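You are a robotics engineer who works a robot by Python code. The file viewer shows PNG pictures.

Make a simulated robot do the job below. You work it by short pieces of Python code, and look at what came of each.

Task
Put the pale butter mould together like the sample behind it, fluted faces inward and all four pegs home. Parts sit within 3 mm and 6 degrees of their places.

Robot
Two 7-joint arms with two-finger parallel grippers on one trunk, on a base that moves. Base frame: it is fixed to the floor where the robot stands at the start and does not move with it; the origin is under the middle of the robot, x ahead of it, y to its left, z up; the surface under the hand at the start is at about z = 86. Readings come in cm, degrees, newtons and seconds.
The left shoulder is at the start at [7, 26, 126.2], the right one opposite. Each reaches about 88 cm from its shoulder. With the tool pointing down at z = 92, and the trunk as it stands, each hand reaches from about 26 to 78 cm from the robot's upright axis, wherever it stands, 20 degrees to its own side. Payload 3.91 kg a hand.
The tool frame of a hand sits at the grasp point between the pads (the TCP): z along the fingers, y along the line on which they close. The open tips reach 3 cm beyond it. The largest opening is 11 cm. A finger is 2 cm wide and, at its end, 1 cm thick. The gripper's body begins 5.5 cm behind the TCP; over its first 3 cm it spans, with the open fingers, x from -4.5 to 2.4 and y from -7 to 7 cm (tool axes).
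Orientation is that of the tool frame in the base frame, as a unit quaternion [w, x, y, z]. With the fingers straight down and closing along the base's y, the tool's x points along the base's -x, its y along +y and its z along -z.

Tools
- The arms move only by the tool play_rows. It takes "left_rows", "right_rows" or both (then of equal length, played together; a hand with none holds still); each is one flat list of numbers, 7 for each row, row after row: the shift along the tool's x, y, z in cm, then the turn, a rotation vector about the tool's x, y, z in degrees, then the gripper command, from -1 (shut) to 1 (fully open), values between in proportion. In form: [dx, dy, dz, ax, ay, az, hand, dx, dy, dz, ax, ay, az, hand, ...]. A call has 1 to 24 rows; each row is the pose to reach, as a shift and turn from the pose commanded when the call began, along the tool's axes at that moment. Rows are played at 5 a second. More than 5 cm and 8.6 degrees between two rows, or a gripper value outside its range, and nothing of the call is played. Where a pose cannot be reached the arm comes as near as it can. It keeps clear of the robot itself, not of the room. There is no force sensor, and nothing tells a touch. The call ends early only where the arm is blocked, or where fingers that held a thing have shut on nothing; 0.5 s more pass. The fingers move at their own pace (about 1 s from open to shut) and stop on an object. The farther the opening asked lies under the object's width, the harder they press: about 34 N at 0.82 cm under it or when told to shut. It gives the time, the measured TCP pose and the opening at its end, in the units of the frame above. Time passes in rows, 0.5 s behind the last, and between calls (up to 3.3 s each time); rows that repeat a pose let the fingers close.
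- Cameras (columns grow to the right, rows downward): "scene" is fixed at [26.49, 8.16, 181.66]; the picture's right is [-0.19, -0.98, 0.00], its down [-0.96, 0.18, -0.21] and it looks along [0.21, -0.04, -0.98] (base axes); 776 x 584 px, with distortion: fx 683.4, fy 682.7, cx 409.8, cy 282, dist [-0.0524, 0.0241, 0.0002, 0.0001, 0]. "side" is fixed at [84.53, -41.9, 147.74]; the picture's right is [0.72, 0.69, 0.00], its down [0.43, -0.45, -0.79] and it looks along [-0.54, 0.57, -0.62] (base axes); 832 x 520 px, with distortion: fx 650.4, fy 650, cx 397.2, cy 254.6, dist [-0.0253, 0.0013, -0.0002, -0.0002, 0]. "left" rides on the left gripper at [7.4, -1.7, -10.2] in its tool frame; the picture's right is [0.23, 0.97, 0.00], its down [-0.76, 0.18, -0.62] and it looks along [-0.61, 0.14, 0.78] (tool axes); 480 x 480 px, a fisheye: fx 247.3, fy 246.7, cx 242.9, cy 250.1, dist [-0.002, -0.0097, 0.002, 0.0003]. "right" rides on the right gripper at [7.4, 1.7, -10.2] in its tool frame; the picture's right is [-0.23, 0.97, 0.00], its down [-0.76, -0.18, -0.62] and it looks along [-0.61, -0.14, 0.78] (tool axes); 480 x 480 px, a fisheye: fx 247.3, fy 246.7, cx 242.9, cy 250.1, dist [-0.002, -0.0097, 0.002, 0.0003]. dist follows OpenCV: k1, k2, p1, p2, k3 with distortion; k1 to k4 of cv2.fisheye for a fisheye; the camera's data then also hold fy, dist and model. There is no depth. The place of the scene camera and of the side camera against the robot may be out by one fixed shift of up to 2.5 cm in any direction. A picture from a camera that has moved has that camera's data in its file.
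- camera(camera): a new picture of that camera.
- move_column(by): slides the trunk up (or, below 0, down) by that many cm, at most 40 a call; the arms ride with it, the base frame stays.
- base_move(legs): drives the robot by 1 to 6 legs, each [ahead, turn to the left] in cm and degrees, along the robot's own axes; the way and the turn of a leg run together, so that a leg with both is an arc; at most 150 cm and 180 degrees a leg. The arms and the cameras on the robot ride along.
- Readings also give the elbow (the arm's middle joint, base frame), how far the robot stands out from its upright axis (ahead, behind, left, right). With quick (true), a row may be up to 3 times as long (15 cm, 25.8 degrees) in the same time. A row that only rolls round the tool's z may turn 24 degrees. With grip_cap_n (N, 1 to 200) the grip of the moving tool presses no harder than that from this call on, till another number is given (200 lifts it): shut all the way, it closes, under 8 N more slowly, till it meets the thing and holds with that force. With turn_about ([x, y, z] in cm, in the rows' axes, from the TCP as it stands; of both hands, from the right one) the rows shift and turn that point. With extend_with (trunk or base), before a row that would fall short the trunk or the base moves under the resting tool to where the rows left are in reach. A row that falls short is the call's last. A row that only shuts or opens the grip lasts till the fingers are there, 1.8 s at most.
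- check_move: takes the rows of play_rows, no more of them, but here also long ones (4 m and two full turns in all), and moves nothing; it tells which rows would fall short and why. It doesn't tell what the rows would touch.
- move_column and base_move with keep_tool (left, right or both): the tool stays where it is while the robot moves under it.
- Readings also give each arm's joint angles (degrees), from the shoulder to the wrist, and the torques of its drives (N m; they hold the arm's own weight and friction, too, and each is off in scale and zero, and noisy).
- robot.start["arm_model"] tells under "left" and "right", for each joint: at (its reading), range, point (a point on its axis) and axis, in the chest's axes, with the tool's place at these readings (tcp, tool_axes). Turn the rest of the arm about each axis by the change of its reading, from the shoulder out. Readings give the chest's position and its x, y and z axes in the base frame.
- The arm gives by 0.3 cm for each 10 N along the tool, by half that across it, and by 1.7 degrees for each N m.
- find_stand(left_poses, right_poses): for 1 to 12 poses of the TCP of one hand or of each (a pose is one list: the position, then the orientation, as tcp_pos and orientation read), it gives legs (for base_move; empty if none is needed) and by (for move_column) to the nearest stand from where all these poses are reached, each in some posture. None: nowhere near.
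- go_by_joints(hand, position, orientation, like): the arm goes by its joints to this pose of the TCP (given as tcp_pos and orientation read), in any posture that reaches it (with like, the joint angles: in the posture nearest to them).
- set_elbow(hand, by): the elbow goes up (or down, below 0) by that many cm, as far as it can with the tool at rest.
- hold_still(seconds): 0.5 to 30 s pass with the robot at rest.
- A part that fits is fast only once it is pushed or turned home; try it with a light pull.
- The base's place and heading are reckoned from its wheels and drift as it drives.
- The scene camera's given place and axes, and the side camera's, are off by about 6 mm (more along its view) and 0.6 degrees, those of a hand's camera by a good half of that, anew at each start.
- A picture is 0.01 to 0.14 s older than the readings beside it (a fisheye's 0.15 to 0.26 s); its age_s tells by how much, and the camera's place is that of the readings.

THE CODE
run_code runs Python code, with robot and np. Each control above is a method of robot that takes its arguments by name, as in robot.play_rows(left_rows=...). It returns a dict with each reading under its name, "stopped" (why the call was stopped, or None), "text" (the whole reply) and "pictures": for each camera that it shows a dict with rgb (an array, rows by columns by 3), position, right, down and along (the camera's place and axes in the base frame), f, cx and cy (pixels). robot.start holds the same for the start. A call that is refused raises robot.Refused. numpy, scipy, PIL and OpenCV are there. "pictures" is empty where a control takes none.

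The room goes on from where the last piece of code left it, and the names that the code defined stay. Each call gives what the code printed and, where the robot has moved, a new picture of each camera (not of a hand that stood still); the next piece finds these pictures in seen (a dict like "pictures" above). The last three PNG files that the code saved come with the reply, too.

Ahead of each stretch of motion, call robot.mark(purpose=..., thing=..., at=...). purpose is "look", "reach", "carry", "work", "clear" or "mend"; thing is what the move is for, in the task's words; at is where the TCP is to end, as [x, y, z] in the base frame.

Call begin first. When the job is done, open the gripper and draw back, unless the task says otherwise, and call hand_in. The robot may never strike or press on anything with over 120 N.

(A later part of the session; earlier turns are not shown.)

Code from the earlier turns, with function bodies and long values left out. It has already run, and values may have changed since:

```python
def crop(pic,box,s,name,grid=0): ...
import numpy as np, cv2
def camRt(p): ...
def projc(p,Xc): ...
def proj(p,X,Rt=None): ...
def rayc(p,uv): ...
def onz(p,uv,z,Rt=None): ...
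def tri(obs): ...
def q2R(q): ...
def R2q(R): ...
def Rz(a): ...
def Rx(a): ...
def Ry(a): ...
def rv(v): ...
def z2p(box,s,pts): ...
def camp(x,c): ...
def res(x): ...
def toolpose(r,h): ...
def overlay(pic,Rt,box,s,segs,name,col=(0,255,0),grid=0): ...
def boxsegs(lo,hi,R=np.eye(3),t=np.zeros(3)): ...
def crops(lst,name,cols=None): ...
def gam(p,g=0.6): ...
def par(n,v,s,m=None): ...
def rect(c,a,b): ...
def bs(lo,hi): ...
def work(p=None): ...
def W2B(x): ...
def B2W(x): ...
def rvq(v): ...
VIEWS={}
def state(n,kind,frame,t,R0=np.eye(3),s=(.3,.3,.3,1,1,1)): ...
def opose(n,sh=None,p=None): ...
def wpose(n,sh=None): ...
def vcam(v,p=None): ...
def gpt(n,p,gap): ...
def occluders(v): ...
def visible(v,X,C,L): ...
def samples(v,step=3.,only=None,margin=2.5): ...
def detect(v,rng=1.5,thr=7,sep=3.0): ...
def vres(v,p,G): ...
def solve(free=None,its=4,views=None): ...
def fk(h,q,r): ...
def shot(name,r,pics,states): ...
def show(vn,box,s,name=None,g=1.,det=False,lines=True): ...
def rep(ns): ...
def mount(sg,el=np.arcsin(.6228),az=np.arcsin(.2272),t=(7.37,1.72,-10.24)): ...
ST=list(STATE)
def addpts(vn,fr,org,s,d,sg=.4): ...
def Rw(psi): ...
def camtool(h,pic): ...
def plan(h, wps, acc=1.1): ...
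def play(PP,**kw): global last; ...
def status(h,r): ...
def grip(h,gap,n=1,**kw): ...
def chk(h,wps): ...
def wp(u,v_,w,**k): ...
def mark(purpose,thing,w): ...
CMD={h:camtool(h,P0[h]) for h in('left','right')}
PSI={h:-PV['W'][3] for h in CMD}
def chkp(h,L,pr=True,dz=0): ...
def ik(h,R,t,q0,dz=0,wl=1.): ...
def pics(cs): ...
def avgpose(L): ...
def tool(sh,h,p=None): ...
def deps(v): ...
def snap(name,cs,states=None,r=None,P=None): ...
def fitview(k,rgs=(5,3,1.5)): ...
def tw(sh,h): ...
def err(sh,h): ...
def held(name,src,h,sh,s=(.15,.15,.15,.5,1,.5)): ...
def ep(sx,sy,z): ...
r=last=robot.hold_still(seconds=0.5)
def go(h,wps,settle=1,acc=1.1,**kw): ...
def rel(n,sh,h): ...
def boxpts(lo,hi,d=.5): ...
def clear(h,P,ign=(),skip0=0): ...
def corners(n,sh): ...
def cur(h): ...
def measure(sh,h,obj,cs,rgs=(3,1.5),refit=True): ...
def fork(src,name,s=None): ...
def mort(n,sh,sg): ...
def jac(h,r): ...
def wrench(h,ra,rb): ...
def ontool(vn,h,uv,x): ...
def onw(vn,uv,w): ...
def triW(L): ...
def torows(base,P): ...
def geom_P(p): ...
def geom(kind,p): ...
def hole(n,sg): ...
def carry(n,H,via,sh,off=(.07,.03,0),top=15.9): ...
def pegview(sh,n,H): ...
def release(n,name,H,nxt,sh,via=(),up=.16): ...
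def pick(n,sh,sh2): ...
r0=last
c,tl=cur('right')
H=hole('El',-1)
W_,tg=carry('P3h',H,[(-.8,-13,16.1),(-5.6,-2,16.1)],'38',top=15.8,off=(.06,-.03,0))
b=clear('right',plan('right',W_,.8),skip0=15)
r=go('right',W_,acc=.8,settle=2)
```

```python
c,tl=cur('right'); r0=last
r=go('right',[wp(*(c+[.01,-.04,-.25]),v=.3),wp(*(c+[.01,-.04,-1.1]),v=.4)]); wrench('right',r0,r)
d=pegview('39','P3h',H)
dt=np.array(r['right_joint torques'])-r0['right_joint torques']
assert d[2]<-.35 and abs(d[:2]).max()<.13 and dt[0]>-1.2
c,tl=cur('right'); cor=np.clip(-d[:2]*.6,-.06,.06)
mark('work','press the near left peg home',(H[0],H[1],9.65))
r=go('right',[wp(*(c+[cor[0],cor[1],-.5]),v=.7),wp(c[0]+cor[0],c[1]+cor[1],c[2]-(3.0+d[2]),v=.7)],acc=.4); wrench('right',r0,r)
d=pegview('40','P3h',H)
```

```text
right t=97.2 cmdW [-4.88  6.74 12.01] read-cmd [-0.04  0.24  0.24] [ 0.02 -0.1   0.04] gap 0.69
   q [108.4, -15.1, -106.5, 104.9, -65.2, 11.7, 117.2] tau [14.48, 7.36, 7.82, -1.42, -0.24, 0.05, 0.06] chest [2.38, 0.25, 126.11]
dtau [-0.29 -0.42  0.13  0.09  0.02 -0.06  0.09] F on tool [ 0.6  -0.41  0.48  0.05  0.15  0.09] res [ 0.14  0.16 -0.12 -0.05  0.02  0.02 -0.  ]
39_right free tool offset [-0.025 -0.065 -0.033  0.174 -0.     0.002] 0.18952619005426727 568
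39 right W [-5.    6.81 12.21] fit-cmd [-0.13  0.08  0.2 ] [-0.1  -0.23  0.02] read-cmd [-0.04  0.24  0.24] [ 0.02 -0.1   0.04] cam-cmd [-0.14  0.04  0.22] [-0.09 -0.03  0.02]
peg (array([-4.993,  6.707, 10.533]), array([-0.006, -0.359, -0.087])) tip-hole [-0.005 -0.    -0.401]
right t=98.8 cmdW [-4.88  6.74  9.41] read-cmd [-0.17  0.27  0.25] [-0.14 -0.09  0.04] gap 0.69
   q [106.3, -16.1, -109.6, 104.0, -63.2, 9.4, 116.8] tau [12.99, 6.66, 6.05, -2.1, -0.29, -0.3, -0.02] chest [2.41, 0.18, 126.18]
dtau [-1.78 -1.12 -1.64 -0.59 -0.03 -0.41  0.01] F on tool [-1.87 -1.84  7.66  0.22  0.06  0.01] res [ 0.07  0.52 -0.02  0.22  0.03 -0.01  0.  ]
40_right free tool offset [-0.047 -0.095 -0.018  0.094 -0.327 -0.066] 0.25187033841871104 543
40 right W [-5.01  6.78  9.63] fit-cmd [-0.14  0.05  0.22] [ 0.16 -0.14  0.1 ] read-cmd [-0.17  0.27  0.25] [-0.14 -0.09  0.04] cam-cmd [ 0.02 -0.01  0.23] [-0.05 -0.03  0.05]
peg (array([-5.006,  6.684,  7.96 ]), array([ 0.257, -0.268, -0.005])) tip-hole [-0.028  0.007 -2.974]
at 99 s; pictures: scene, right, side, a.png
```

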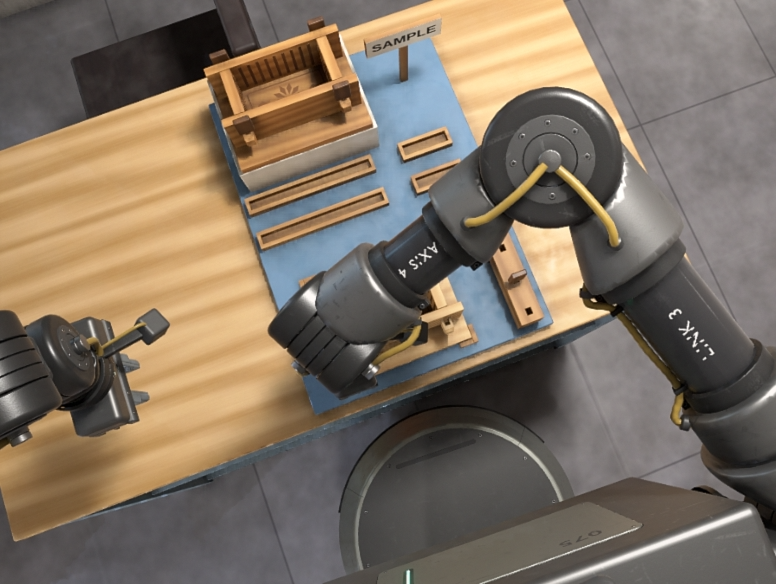

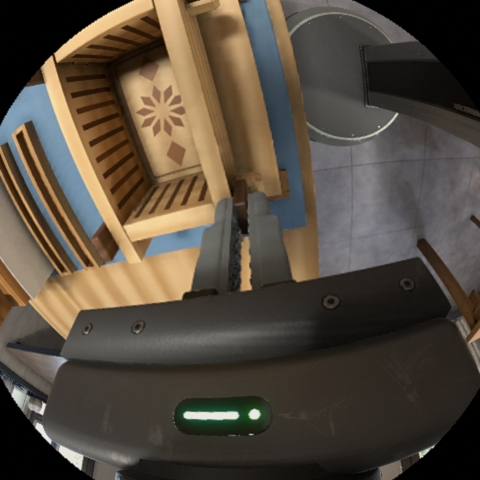

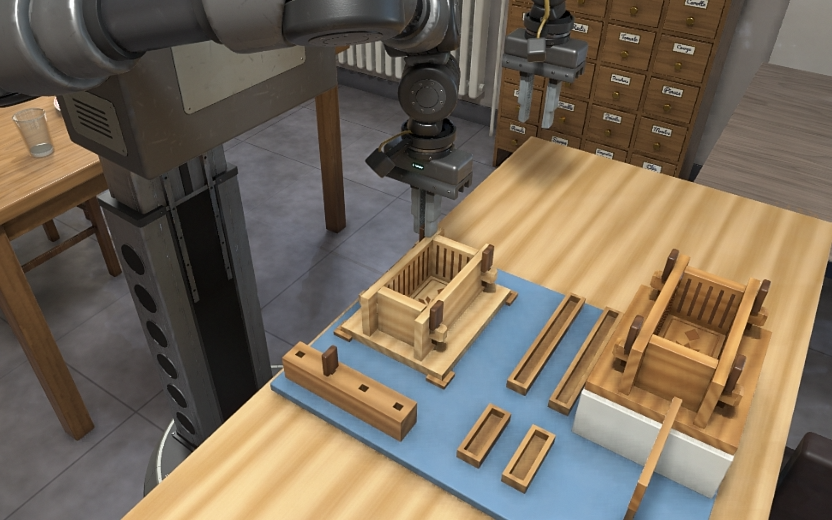

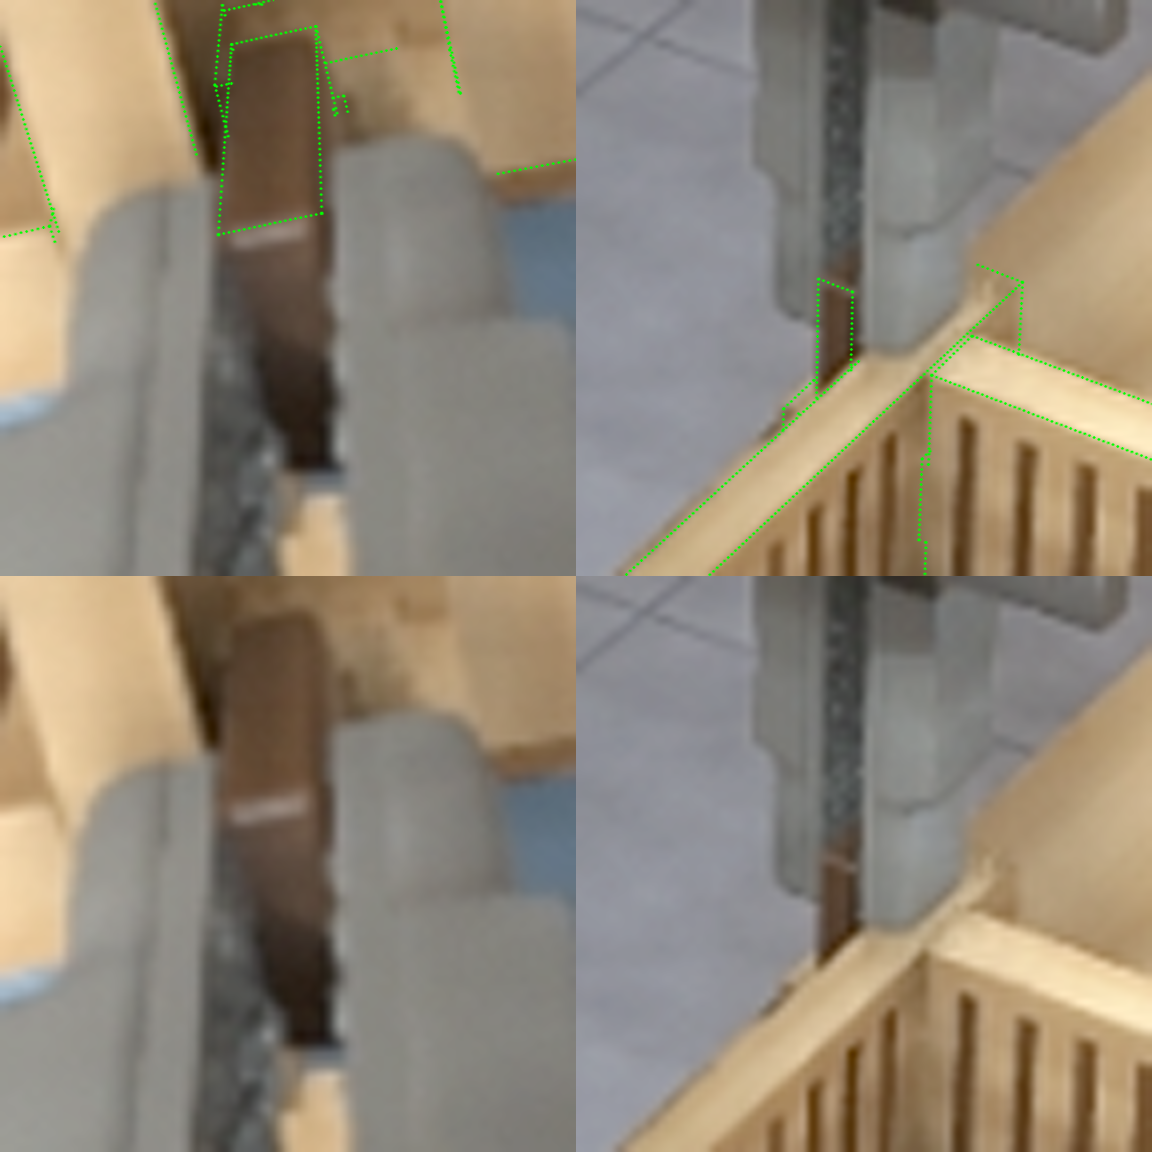

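```python
_play=play
def release2(n,name,H,nxt,sh,up):
    global play
    def p1(PP,**kw):
        global play
        play=_play; R,t,g,ps=PP['right'][0]; return _play({'right':[(R,t,0.,ps),(R,t,g,ps)]},**kw)
    play=p1; release(n,name,H,nxt,sh,up=up)
release2('P3h','Qnl',H,'P2','41',.24)
show('41_scene',(290,220,490,400),6,'a.png');
```

```text
right t=99.8 cmdW [-4.88  6.74  9.65] read-cmd [-0.14  0.28  0.  ] [-0.05 -0.02  0.04] gap 2.36
   q [106.3, -16.1, -109.6, 104.0, -63.2, 9.4, 116.8] tau [14.62, 5.6, 7.75, -1.07, -0.28, 0.04, 0.0] chest [2.49, 0.11, 126.26]
13 rows; clearances [(('fing', 'Qnl'), (0.91, 2.0)), (('fing', 'P2'), (0.97, 13.0)), (('fing', 'Sn_36'), (1.82, 2.0)), (('fing', 'El_36'), (1.89, 2.0))]
right t=102.9 cmdW [ -2.59 -17.95   9.2 ] read-cmd [-0.08  0.2   0.03] [-0.01 -0.07  0.02] gap 2.36
   q [106.6, 21.3, -117.5, 129.0, -64.1, -0.9, 100.8] tau [15.68, -0.14, 6.93, -0.41, -0.31, 0.18, 0.03] chest [2.48, 0.1, 126.19]
41_right free tool offset [ 0.036 -0.014  0.067  0.086  0.038 -0.09 ] 0.12421089800019372 227
El_41 (array([0.019, 6.706, 6.539]), array([ 0.267, -0.202, 90.128]))
Er_41 (array([-0.111, -6.651,  6.57 ]), array([  0.193,  -0.103, -90.196]))
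Sf_41 (array([3.894, 0.093, 6.577]), array([-0.084, -0.097,  0.04 ]))
Sn_41 (array([-3.937,  0.032,  6.608]), array([ -0.047,  -0.081, 179.514]))
Qfr (array([ 4.938, -6.687,  8.015]), array([ 0.279,  0.64 , -0.583]))
Qnl (array([-4.938,  6.71 ,  7.995]), array([-0.066,  0.647, -0.442]))
Qfl (array([4.978, 6.678, 7.878]), array([ 0.158,  1.494, -0.284]))
41 right W [ -2.72 -17.85   9.3 ] fit-cmd [-0.12  0.11  0.1 ] [-0.1  -0.12  0.17] read-cmd [-0.08  0.2   0.03] [-0.01 -0.07  0.02] cam-cmd [-0.23  0.05  0.05] [-0.01 -0.03  0.17]
P2 in tool [ 0.134 -0.045  3.688] [-0.373 -0.19  -0.163]
at 103 s; pictures: scene, right, side, b.png, a.png
```

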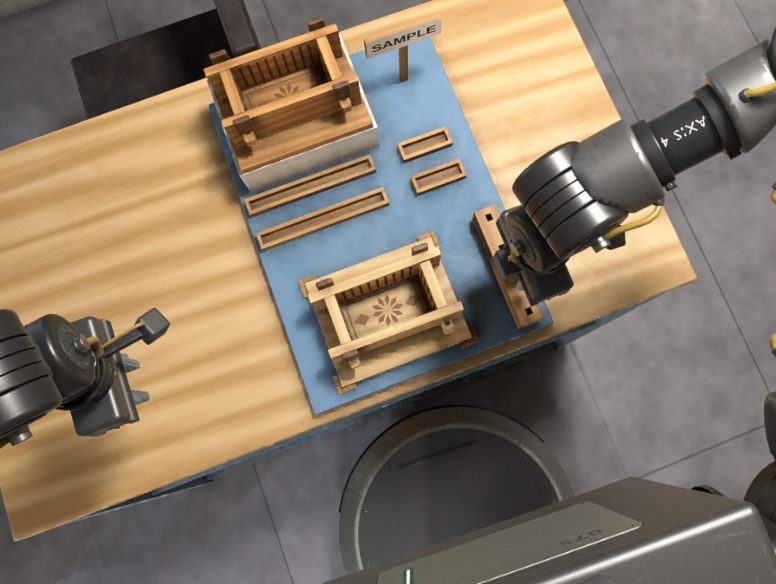

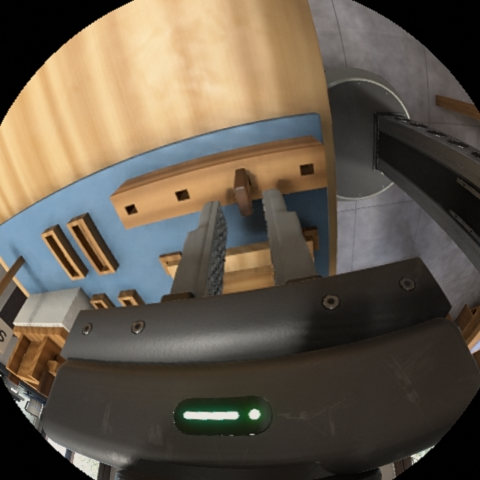

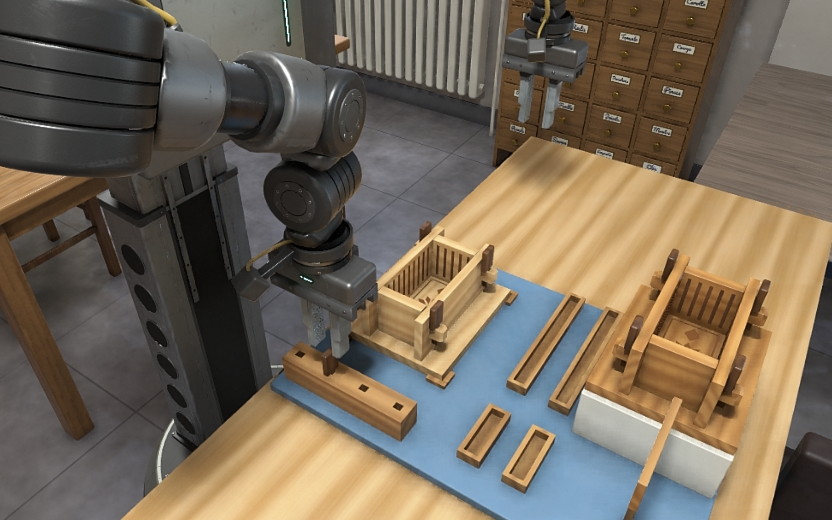

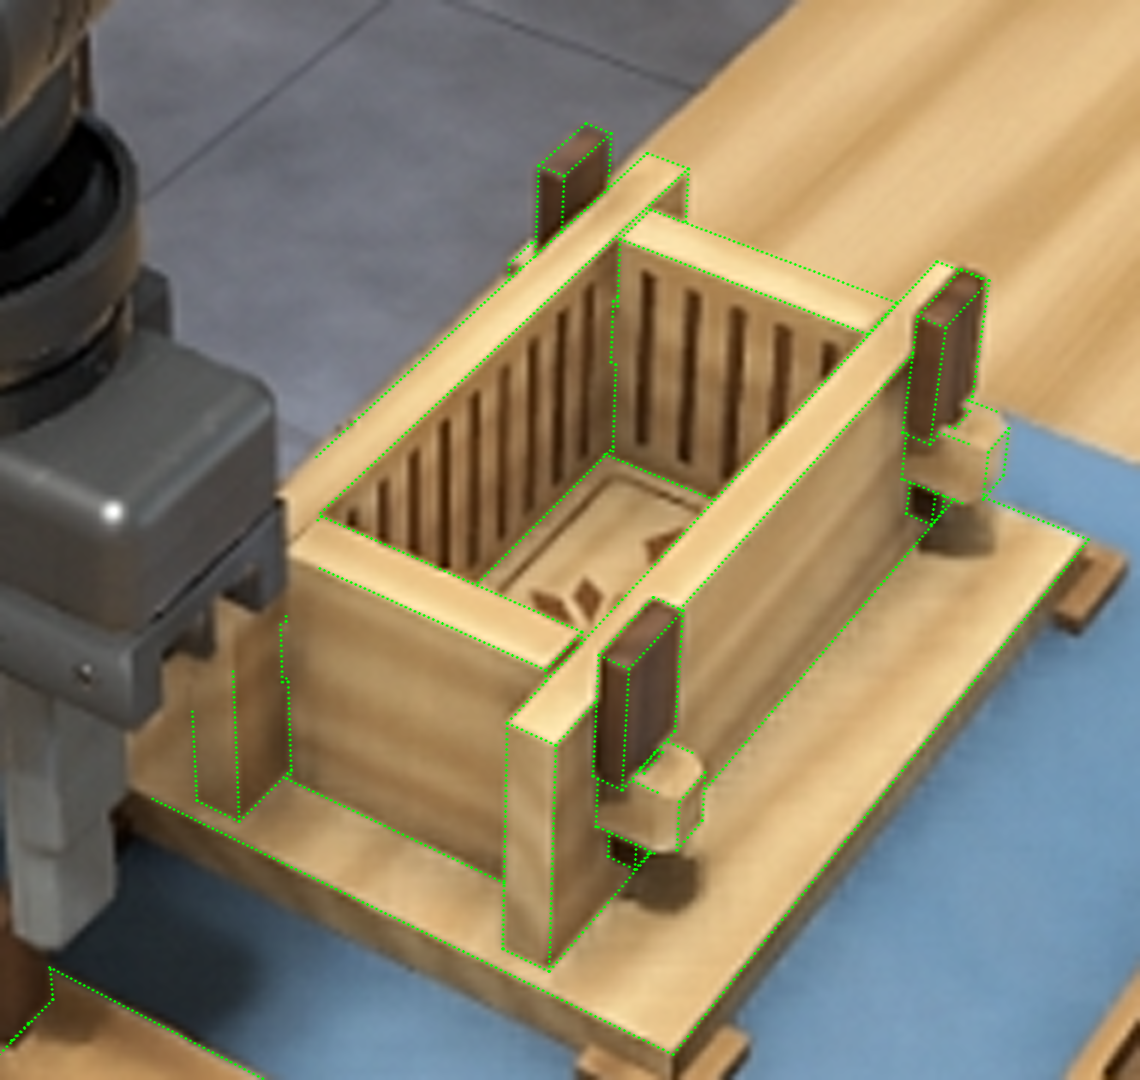

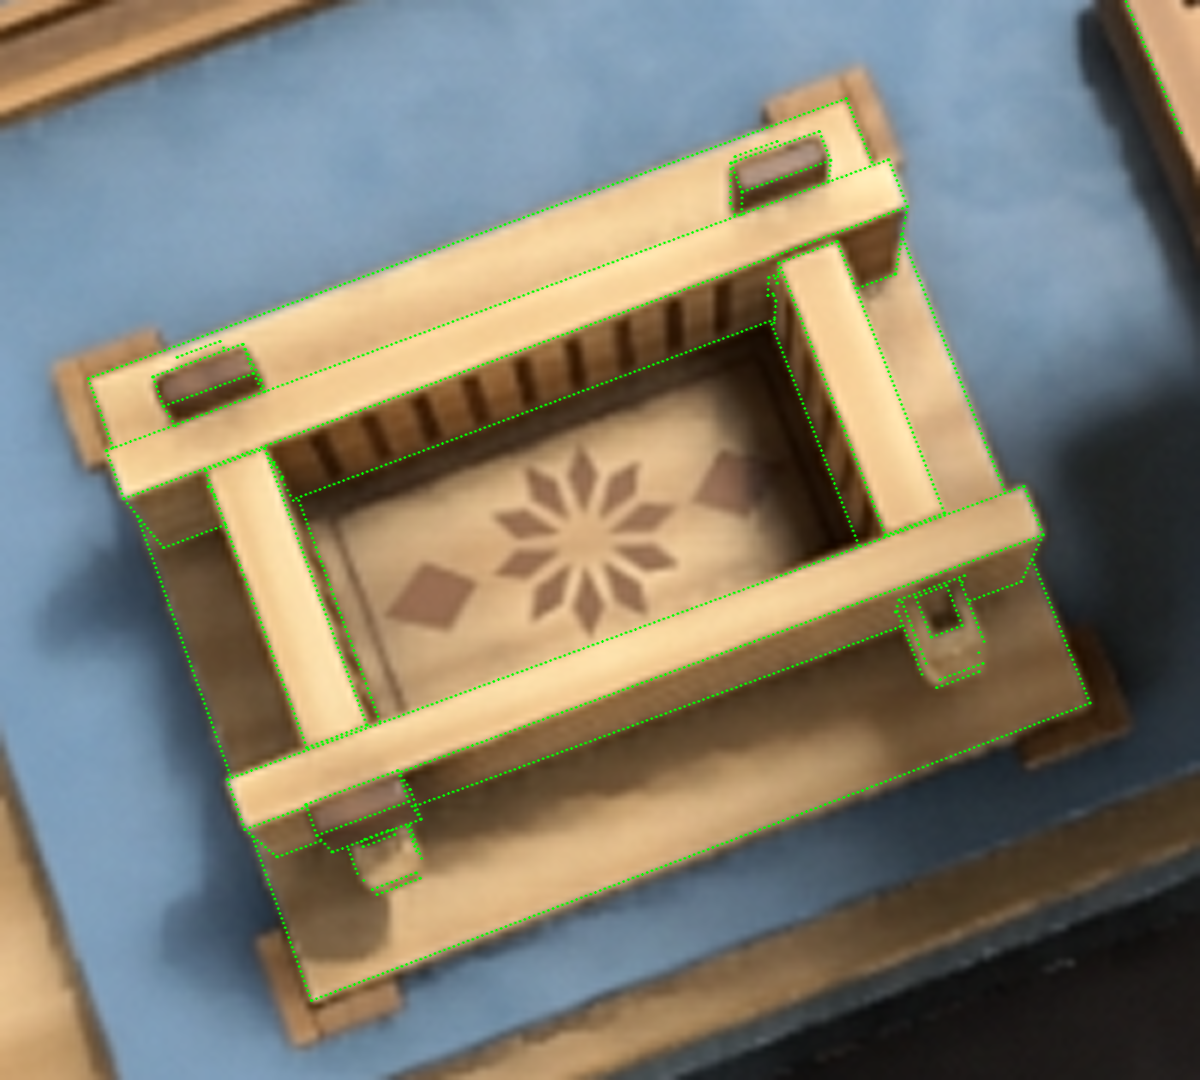

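```python
pick('P2','41','42')
H=hole('Er',-1); print(H); W_,tg=carry('P2h',H,[(-5.4,-12.5,15.7)],'43',top=15.4,off=(.1,-.08,0)); print(tg)
b=clear('right',plan('right',W_,.8),skip0=15); assert min(v[0] for v in b.values())>.05
mark('carry','peg into the near right tenon',(H[0],H[1],9.72))
r=go('right',W_,acc=.8,settle=2)
d=pegview('43','P2h',H)
```

```text
[ 0.053 -0.145 -1.87 ] [ 0.183  0.123 -0.091]
right t=104.1 cmdW [ -2.54 -18.1    7.33] read-cmd [0.11 0.11 0.19] [-0.15  0.29  0.11] gap 2.36
   q [104.7, 21.2, -119.4, 127.4, -62.6, -2.7, 99.0] tau [15.95, 1.51, 6.87, -0.07, -0.19, 0.16, -0.01] chest [2.6, 0.31, 126.28]
right t=105.1 cmdW [ -2.54 -18.1    7.33] read-cmd [0.11 0.11 0.18] [-0.15  0.29  0.11] gap 0.71
   q [104.7, 21.2, -119.4, 127.3, -62.6, -2.6, 98.9] tau [15.6, 0.98, 7.13, -0.11, -0.3, -0.01, 0.01] chest [2.59, 0.31, 126.29]
42_right free tool offset [-0.084  0.002 -0.11   0.072  0.005 -0.088] 0.11364544034153247 197
42 right W [ -2.57 -18.05   7.41] fit-cmd [-0.03  0.05  0.08] [-0.18  0.22  0.21] read-cmd [0.11 0.11 0.18] [-0.15  0.29  0.11] cam-cmd [ 0.   -0.05  0.2 ] [-0.07  0.27  0.15]
P2 in tool [-0.06   0.083  1.798] [ 0.096 -0.086 -0.219]
[-5.096 -6.627  4.586]
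13 rows; clearances [(('P2h', 'Sn_41'), (0.11, 13.0)), (('P2h', 'Er_41'), (0.5, 13.0))]
15 rows
every row is in reach
[-4.996 -6.767 13.274]
13 rows; clearances [(('P2h', 'Sn_41'), (0.11, 13.0)), (('P2h', 'Er_41'), (0.5, 13.0))]
right t=108.2 cmdW [-5.   -6.77 13.27] read-cmd [-0.05  0.17 -0.02] [-0.15  0.29  0.11] gap 0.71
   q [111.6, 4.3, -110.4, 125.8, -62.4, 7.3, 116.4] tau [15.26, 4.4, 7.17, -0.82, -0.2, 0.15, -0.03] chest [2.57, 0.34, 126.29]
43_right free tool offset [-0.036 -0.031 -0.04   0.11   0.162 -0.07 ] 0.22589045943030497 489
43 right W [-5.09 -6.71 13.22] fit-cmd [-0.1   0.05 -0.05] [-0.35  0.15  0.14] read-cmd [-0.05  0.17 -0.02] [-0.15  0.29  0.11] cam-cmd [-0.06 -0.01 -0.  ] [-0.09  0.2   0.05]
peg (array([-5.099, -6.661, 11.424]), array([-0.163,  0.274, -0.033])) tip-hole [-0.034 -0.051  0.449]
at 108 s; pictures: scene, right, side, a.png
```

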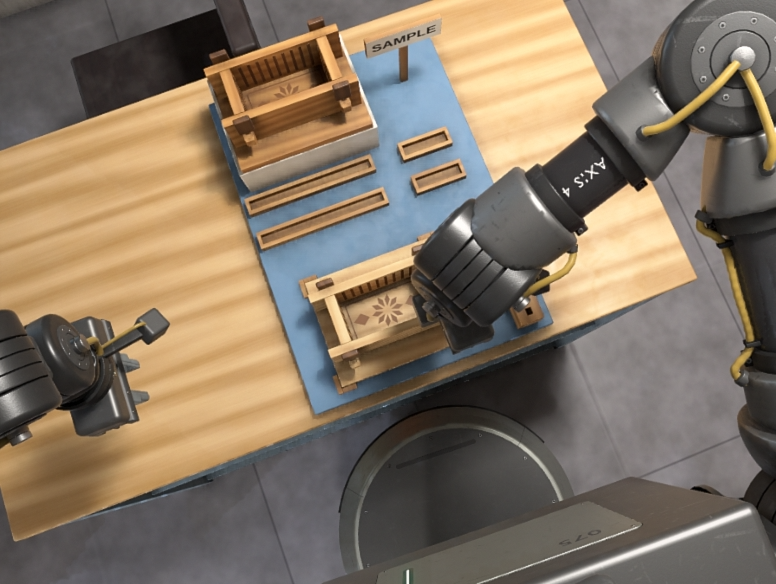

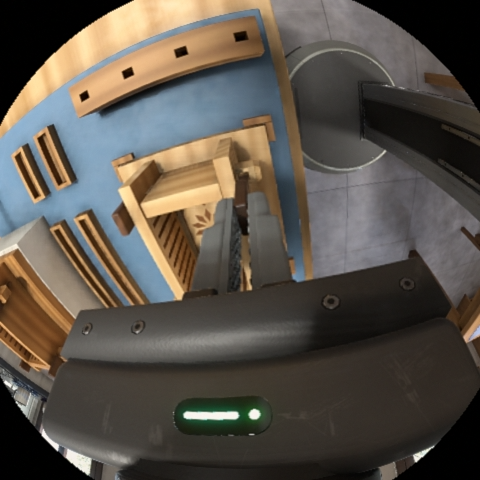

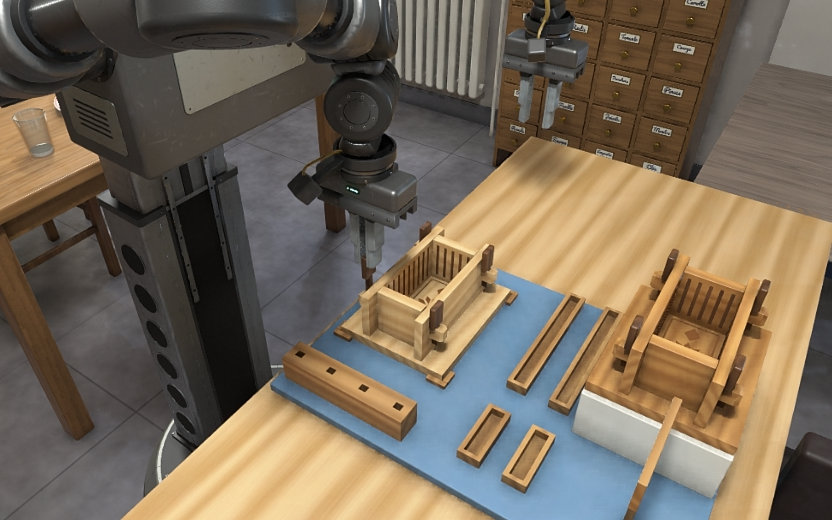

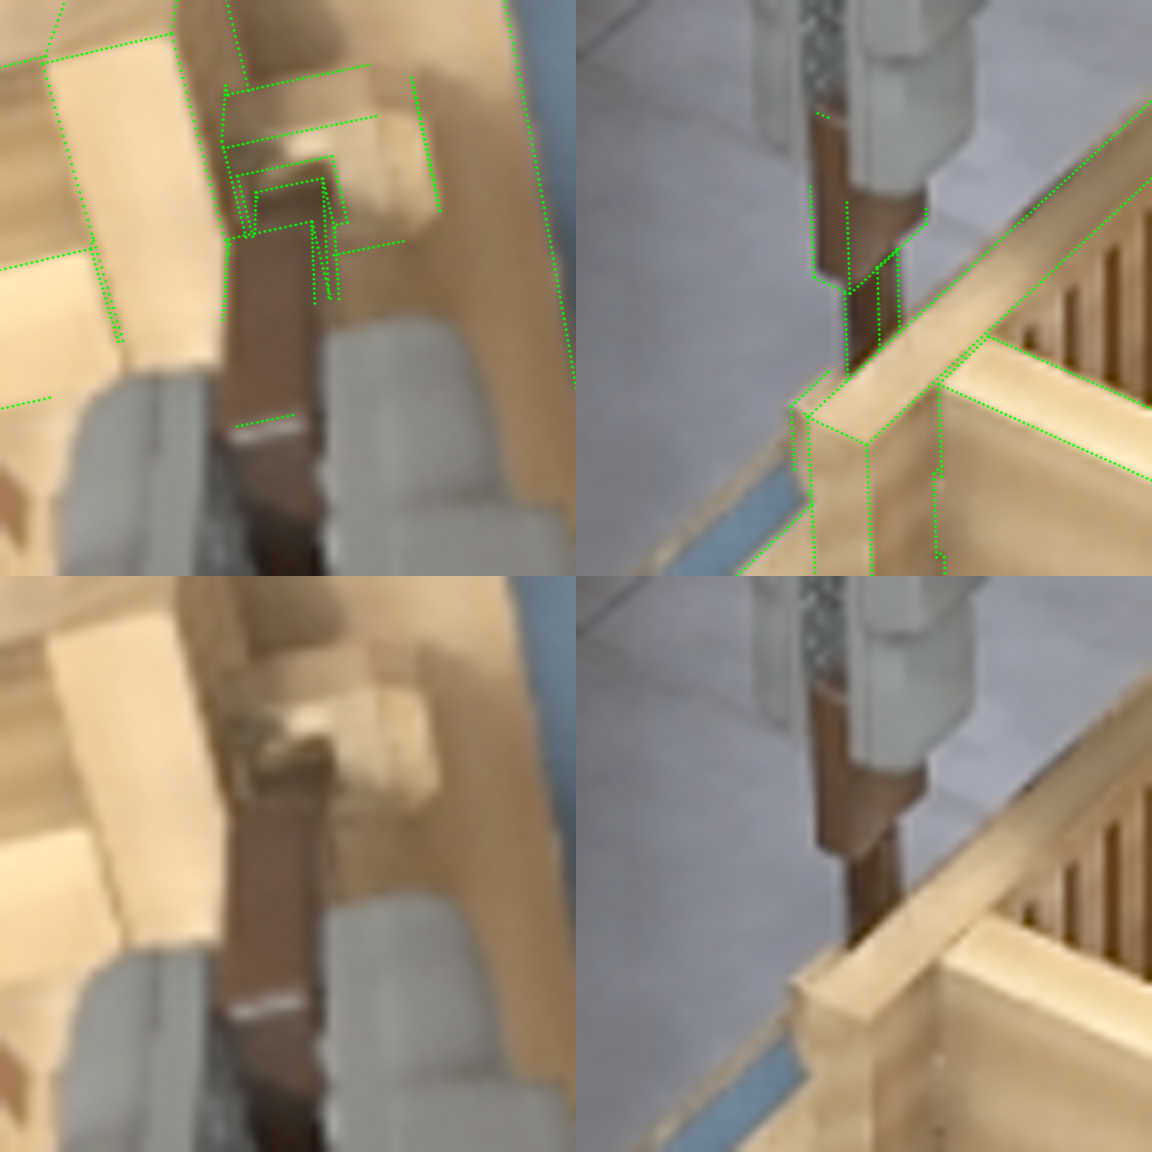

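```python
c,tl=cur('right'); r0=last
r=go('right',[wp(*(c+[.03,.04,-.2]),v=.3),wp(*(c+[.03,.04,-1.08]),v=.4)]); wrench('right',r0,r)
d=pegview('44','P2h',H)
dt=np.array(r['right_joint torques'])-r0['right_joint torques']
assert d[2]<-.35 and abs(d[:2]).max()<.13 and dt[0]>-1.2
c,tl=cur('right'); cor=np.clip(-d[:2]*.6,-.06,.06)
mark('work','press the near right peg home',(H[0],H[1],9.77))
r=go('right',[wp(*(c+[cor[0],cor[1],-.5]),v=.7),wp(c[0]+cor[0],c[1]+cor[1],c[2]-(3.0+d[2]),v=.7)],acc=.4); wrench('right',r0,r)
d=pegview('45','P2h',H)
```

```text
right t=109.3 cmdW [-4.97 -6.73 12.19] read-cmd [-0.01  0.07  0.05] [-0.06  0.36  0.11] gap 0.71
   q [110.2, 4.0, -111.2, 125.4, -62.4, 5.9, 116.1] tau [15.05, 3.39, 7.29, -0.89, -0.3, 0.02, -0.02] chest [2.59, 0.33, 126.29]
dtau [-0.21 -1.01  0.12 -0.07 -0.1  -0.13  0.01] F on tool [ 0.1  -0.99  0.83  0.25  0.18  0.  ] res [ 0.12  0.65 -0.17 -0.01  0.05  0.01 -0.  ]
44_right free tool offset [-0.054  0.026  0.104  0.111  0.295  0.012] 0.24215495994386488 496
44 right W [-5.05 -6.68 12.33] fit-cmd [-0.08  0.05  0.14] [-0.42  0.17  0.1 ] read-cmd [-0.01  0.07  0.05] [-0.06  0.36  0.11] cam-cmd [-0.05 -0.04  0.03] [-0.05  0.16  0.14]
peg (array([-5.055, -6.628, 10.536]), array([-0.232,  0.29 , -0.068])) tip-hole [ 0.009 -0.027 -0.44 ]
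right t=110.9 cmdW [-4.97 -6.71  9.63] read-cmd [-0.3   0.18  0.05] [0.09 0.19 0.2 ] gap 0.71
   q [106.9, 3.2, -113.1, 124.5, -62.3, 2.3, 115.4] tau [14.24, 3.98, 6.54, -0.32, -0.36, 0.02, 0.02] chest [2.55, 0.32, 126.3]
dtau [-1.02 -0.42 -0.63  0.5  -0.16 -0.13  0.05] F on tool [0.86 0.37 3.08 0.01 0.29 0.04] res [ 0.16  0.2  -0.13 -0.25  0.03  0.04 -0.01]
45_right free tool offset [0.076 0.007 0.022 0.063 0.324 0.036] 0.2582078616418956 506
45 right W [-5.13 -6.62  9.74] fit-cmd [-0.16  0.09  0.11] [-0.35  0.17  0.14] read-cmd [-0.3   0.18  0.05] [0.09 0.19 0.2 ] cam-cmd [-0.18  0.01  0.13] [0.   0.25 0.17]
peg (array([-5.142, -6.571,  7.946]), array([-0.161,  0.293, -0.032])) tip-hole [-0.078  0.039 -3.03 ]
at 111 s; pictures: scene, right, side, a.png
```

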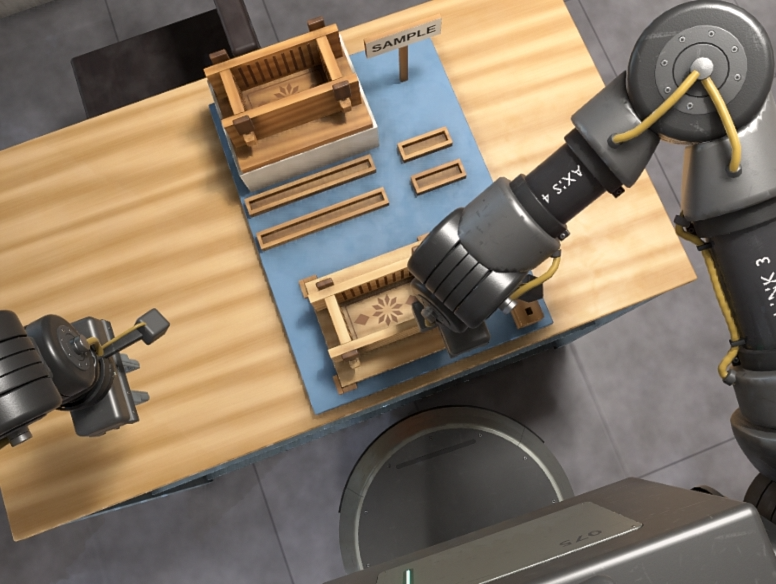

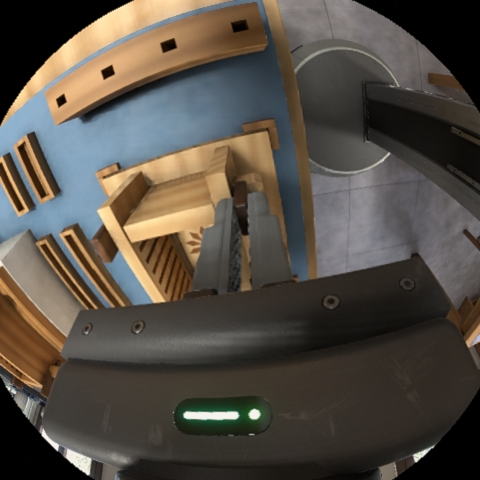

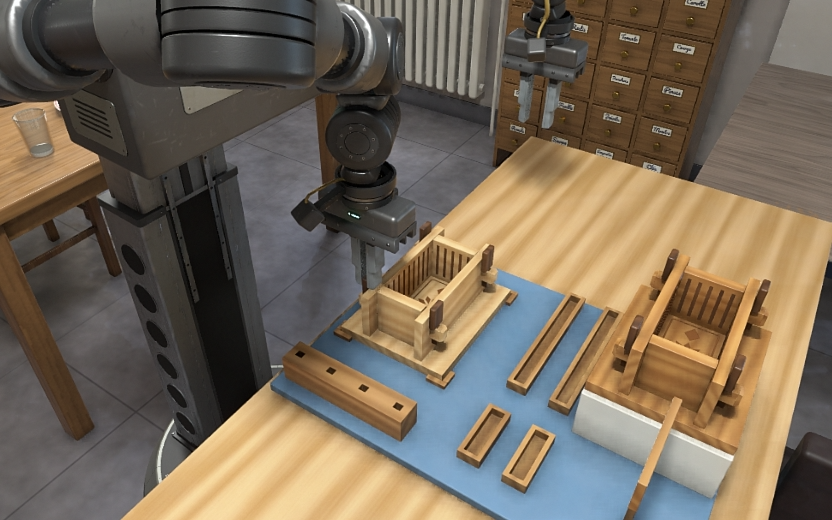

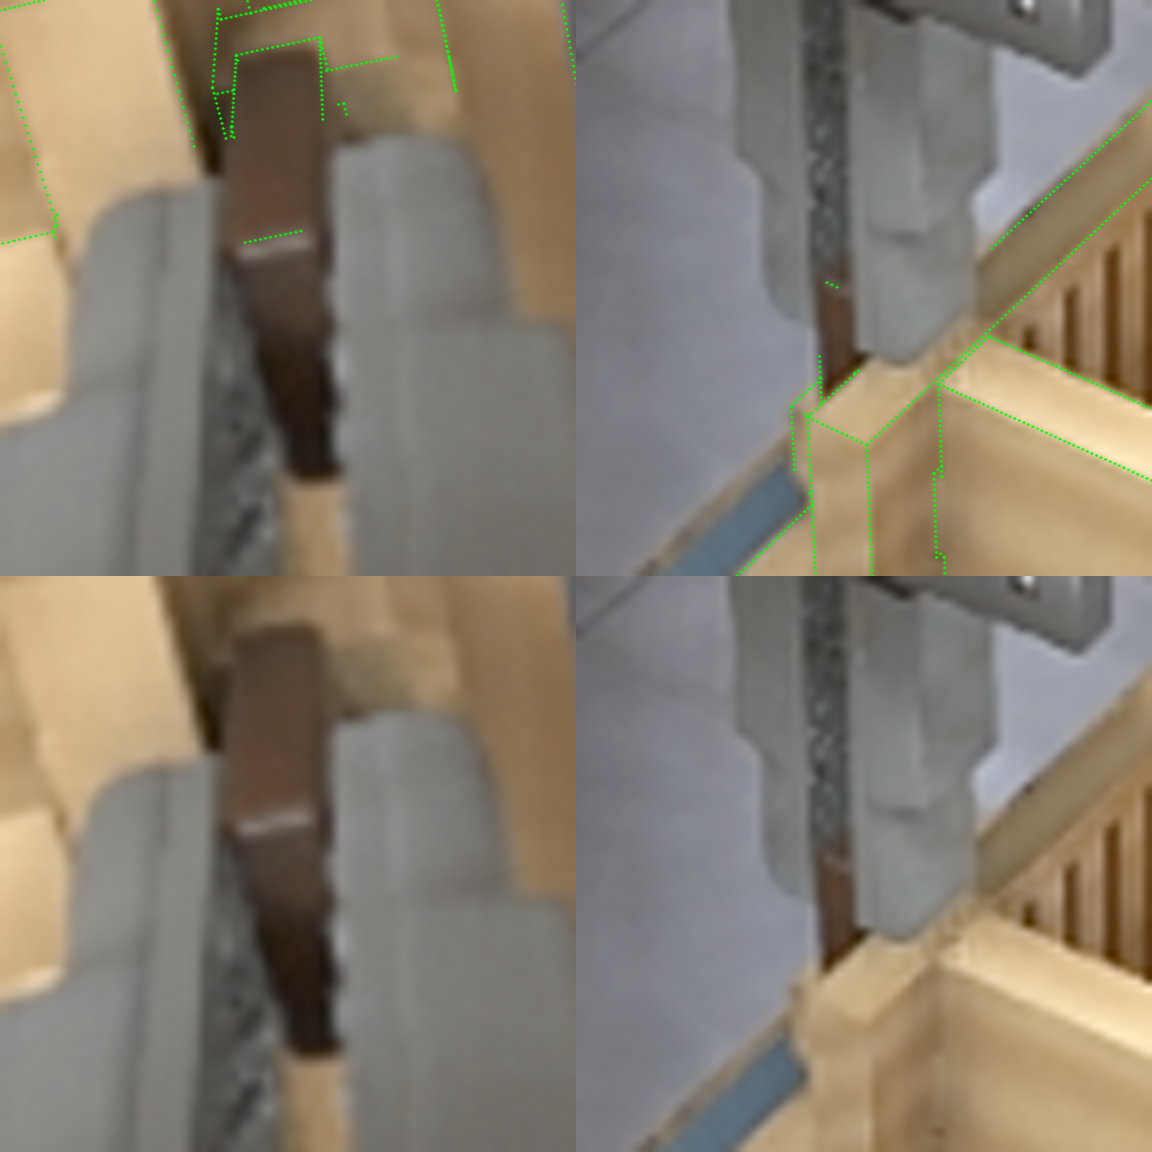

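```python
c,tl=cur('right'); R,t=CMD['right']
mark('clear','finished butter mould',(-6,-17,27))
play({'right':[(R,t+[0,0,.12],2.4,PSI['right'])]*2})
state('Qnr','P','W',H+[0,0,3.39],s=(.15,.15,.2,1,2,4)); ST[ST.index('P2h')]='Qnr'
W_=[wp(c[0],c[1],11.4,v=1.5),wp(c[0],c[1],15,v=3,r=3),wp(-6,-17,27,gap=7,v=3.5)]
b=clear('right',plan('right',W_),skip0=5); chk('right',W_)
r=go('right',W_)
M=[]
for q in('El','Er','Sf','Sn','Qfr','Qfl','Qnl'):
    o=[x for x in ST if x.startswith(q)][0]; fork(o,q+'_end',(.15,.15,.15,1,1,2)); M.append(q+'_end')
fork('B','B_end',(.2,.2,.01,.05,.05,1)); M+=['Qnr','B_end']
snap('46',['right','side','scene']); V=['46_right','46_side','46_scene']; fitview(V[0],(4,2.5,1.5))
for rg in (2,1.3):
    for k in V: detect(VIEWS[k],{m:rg for m in M})
    solve(M+['t_46_right'],3,V)
for m in M: print(m,wpose(m))
Rx_,tx_=opose('xB')
for m in ST:
    if m.startswith('x'): print('sample',m,(opose(m)[1]-tx_)@Rx_)
show('46_side',(330,200,790,500),3,'a.png',lines=False); show('46_scene',(290,220,490,400),6,'b.png',lines=False);
```

```text
right t=111.3 cmdW [-4.97 -6.71  9.75] read-cmd [-0.28  0.18 -0.1 ] [0.09 0.19 0.2 ] gap 2.40
   q [106.9, 3.2, -113.1, 124.5, -62.3, 2.2, 115.5] tau [14.81, 2.56, 6.93, -0.64, -0.28, 0.1, 0.01] chest [2.61, 0.32, 126.28]
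10 rows; clearances [(('fing', 'Qnr'), (0.94, 2.0)), (('fing', 'Sn_41'), (1.95, 2.0)), (('fing', 'Er_41'), (2.0, 2.0))]
10 rows
every row is in reach
right t=113.9 cmdW [ -6. -17.  27.] read-cmd [-0.07  0.09 -0.01] [ 0.15 -0.06  0.27] gap 6.86
   q [130.2, 25.4, -103.6, 135.9, -66.0, 27.9, 109.3] tau [12.21, -1.21, 6.53, -3.17, -0.19, 0.01, -0.02] chest [2.44, 0.18, 126.24]
46_right free tool offset [-0.089 -0.01   0.012  0.064  0.024 -0.115] 0.15887121604143167 387
El_end (array([0.011, 6.705, 6.534]), array([ 0.201, -0.318, 90.097]))
Er_end (array([-0.099, -6.64 ,  6.574]), array([  0.362,   0.017, -90.139]))
Sf_end (array([3.898, 0.084, 6.588]), array([-0.056, -0.079,  0.036]))
Sn_end (array([-3.934,  0.013,  6.597]), array([ -0.03 ,  -0.049, 179.527]))
Qfr_end (array([ 4.957, -6.698,  8.02 ]), array([ 0.558,  0.762, -0.634]))
Qfl_end (array([4.981, 6.672, 7.86 ]), array([ 0.267,  1.764, -0.365]))
Qnl_end (array([-4.936,  6.713,  8.005]), array([-0.097,  0.797, -0.741]))
Qnr (array([-5.056, -6.602,  7.985]), array([0.164, 1.358, 1.339]))
B_end (array([-0.043, -0.   ,  0.001]), array([-0.004, -0.014,  0.054]))
sample xB [0. 0. 0.]
sample xEa [0.001 6.679 6.579]
sample xSa [3.901 0.009 6.595]
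sample xPaa [4.998 6.712 7.907]
sample xPab [ 4.976 -6.715  7.959]
sample xEb [-0.026 -6.693  6.595]
sample xSb [-3.896  0.029  6.592]
sample xPba [-4.981  6.678  7.994]
sample xPbb [-4.997 -6.703  8.039]
at 114 s; pictures: scene, right, side, a.png, b.png
```

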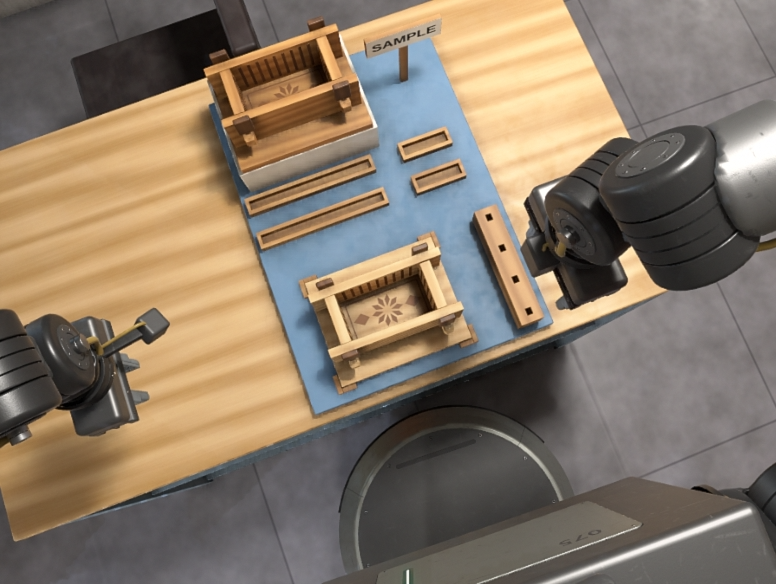

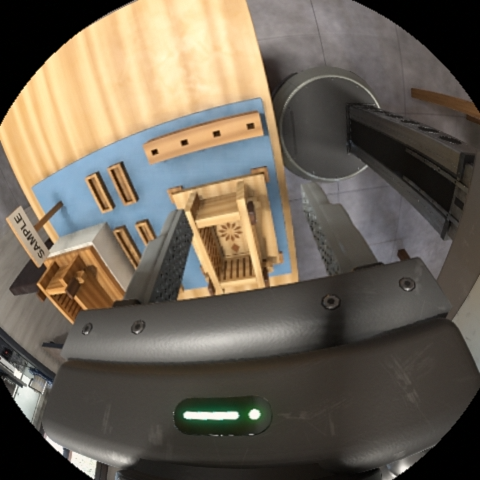

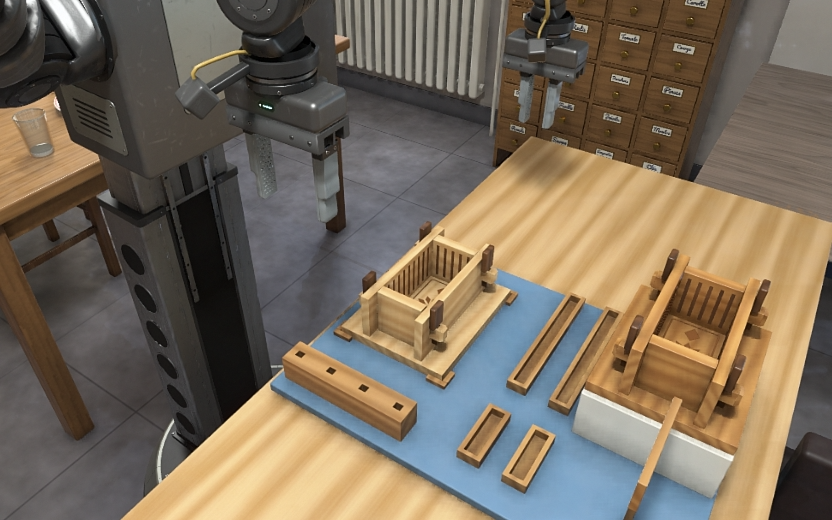

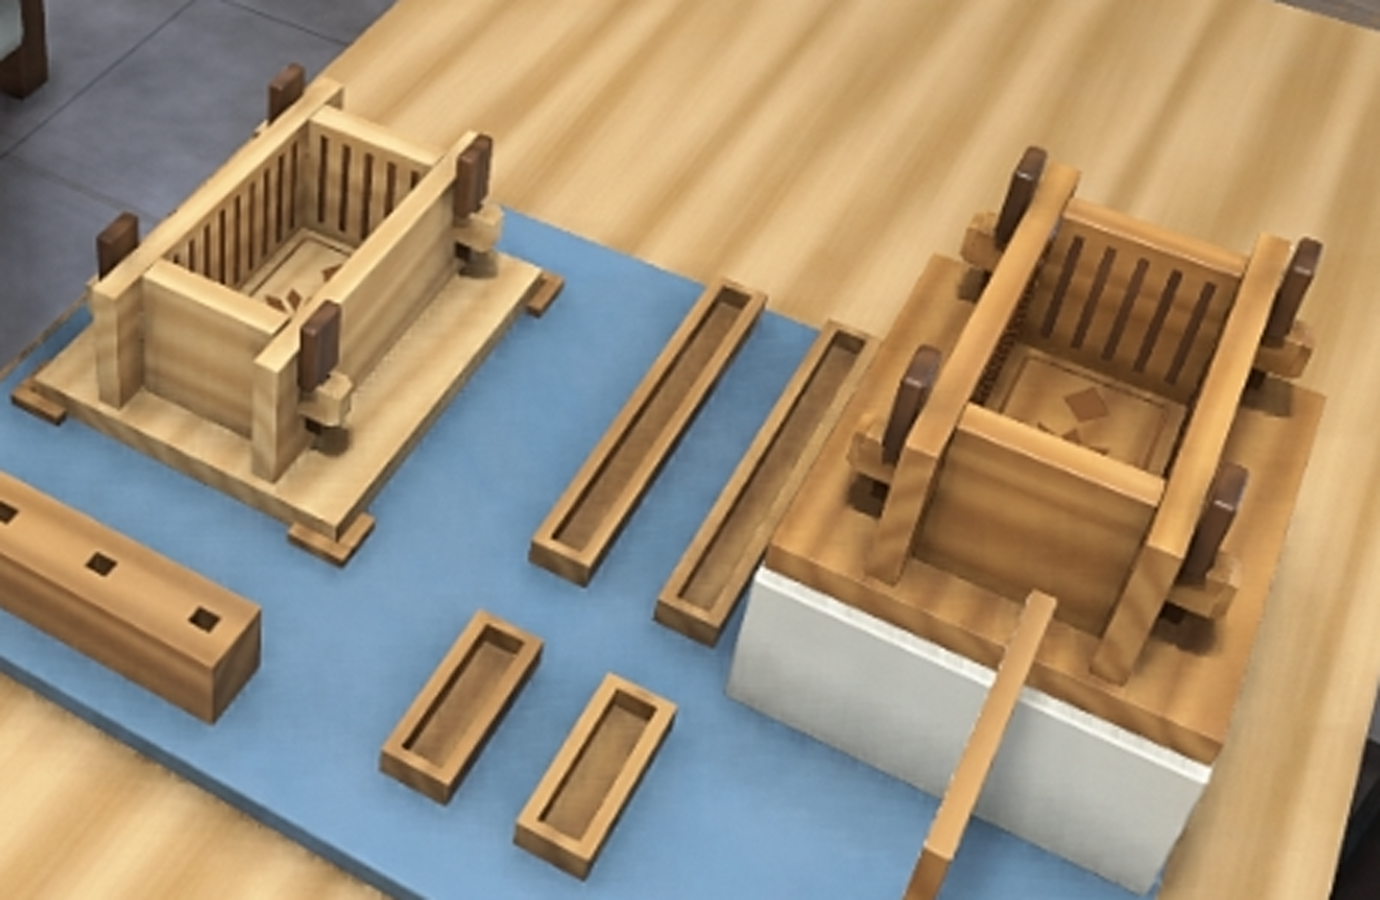

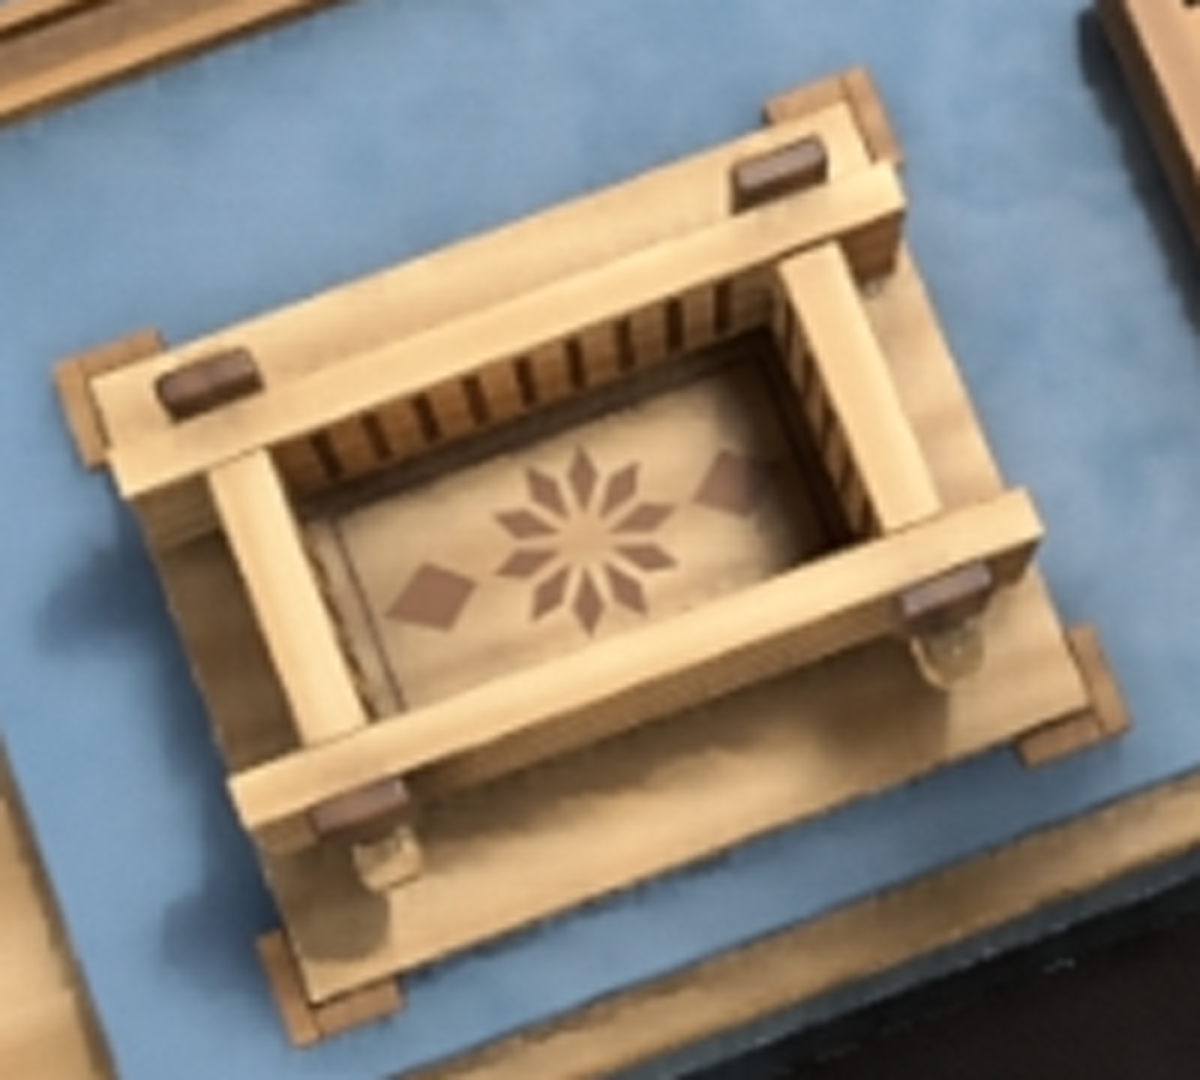

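Request:
hand_in()

```text
Handed in.
```

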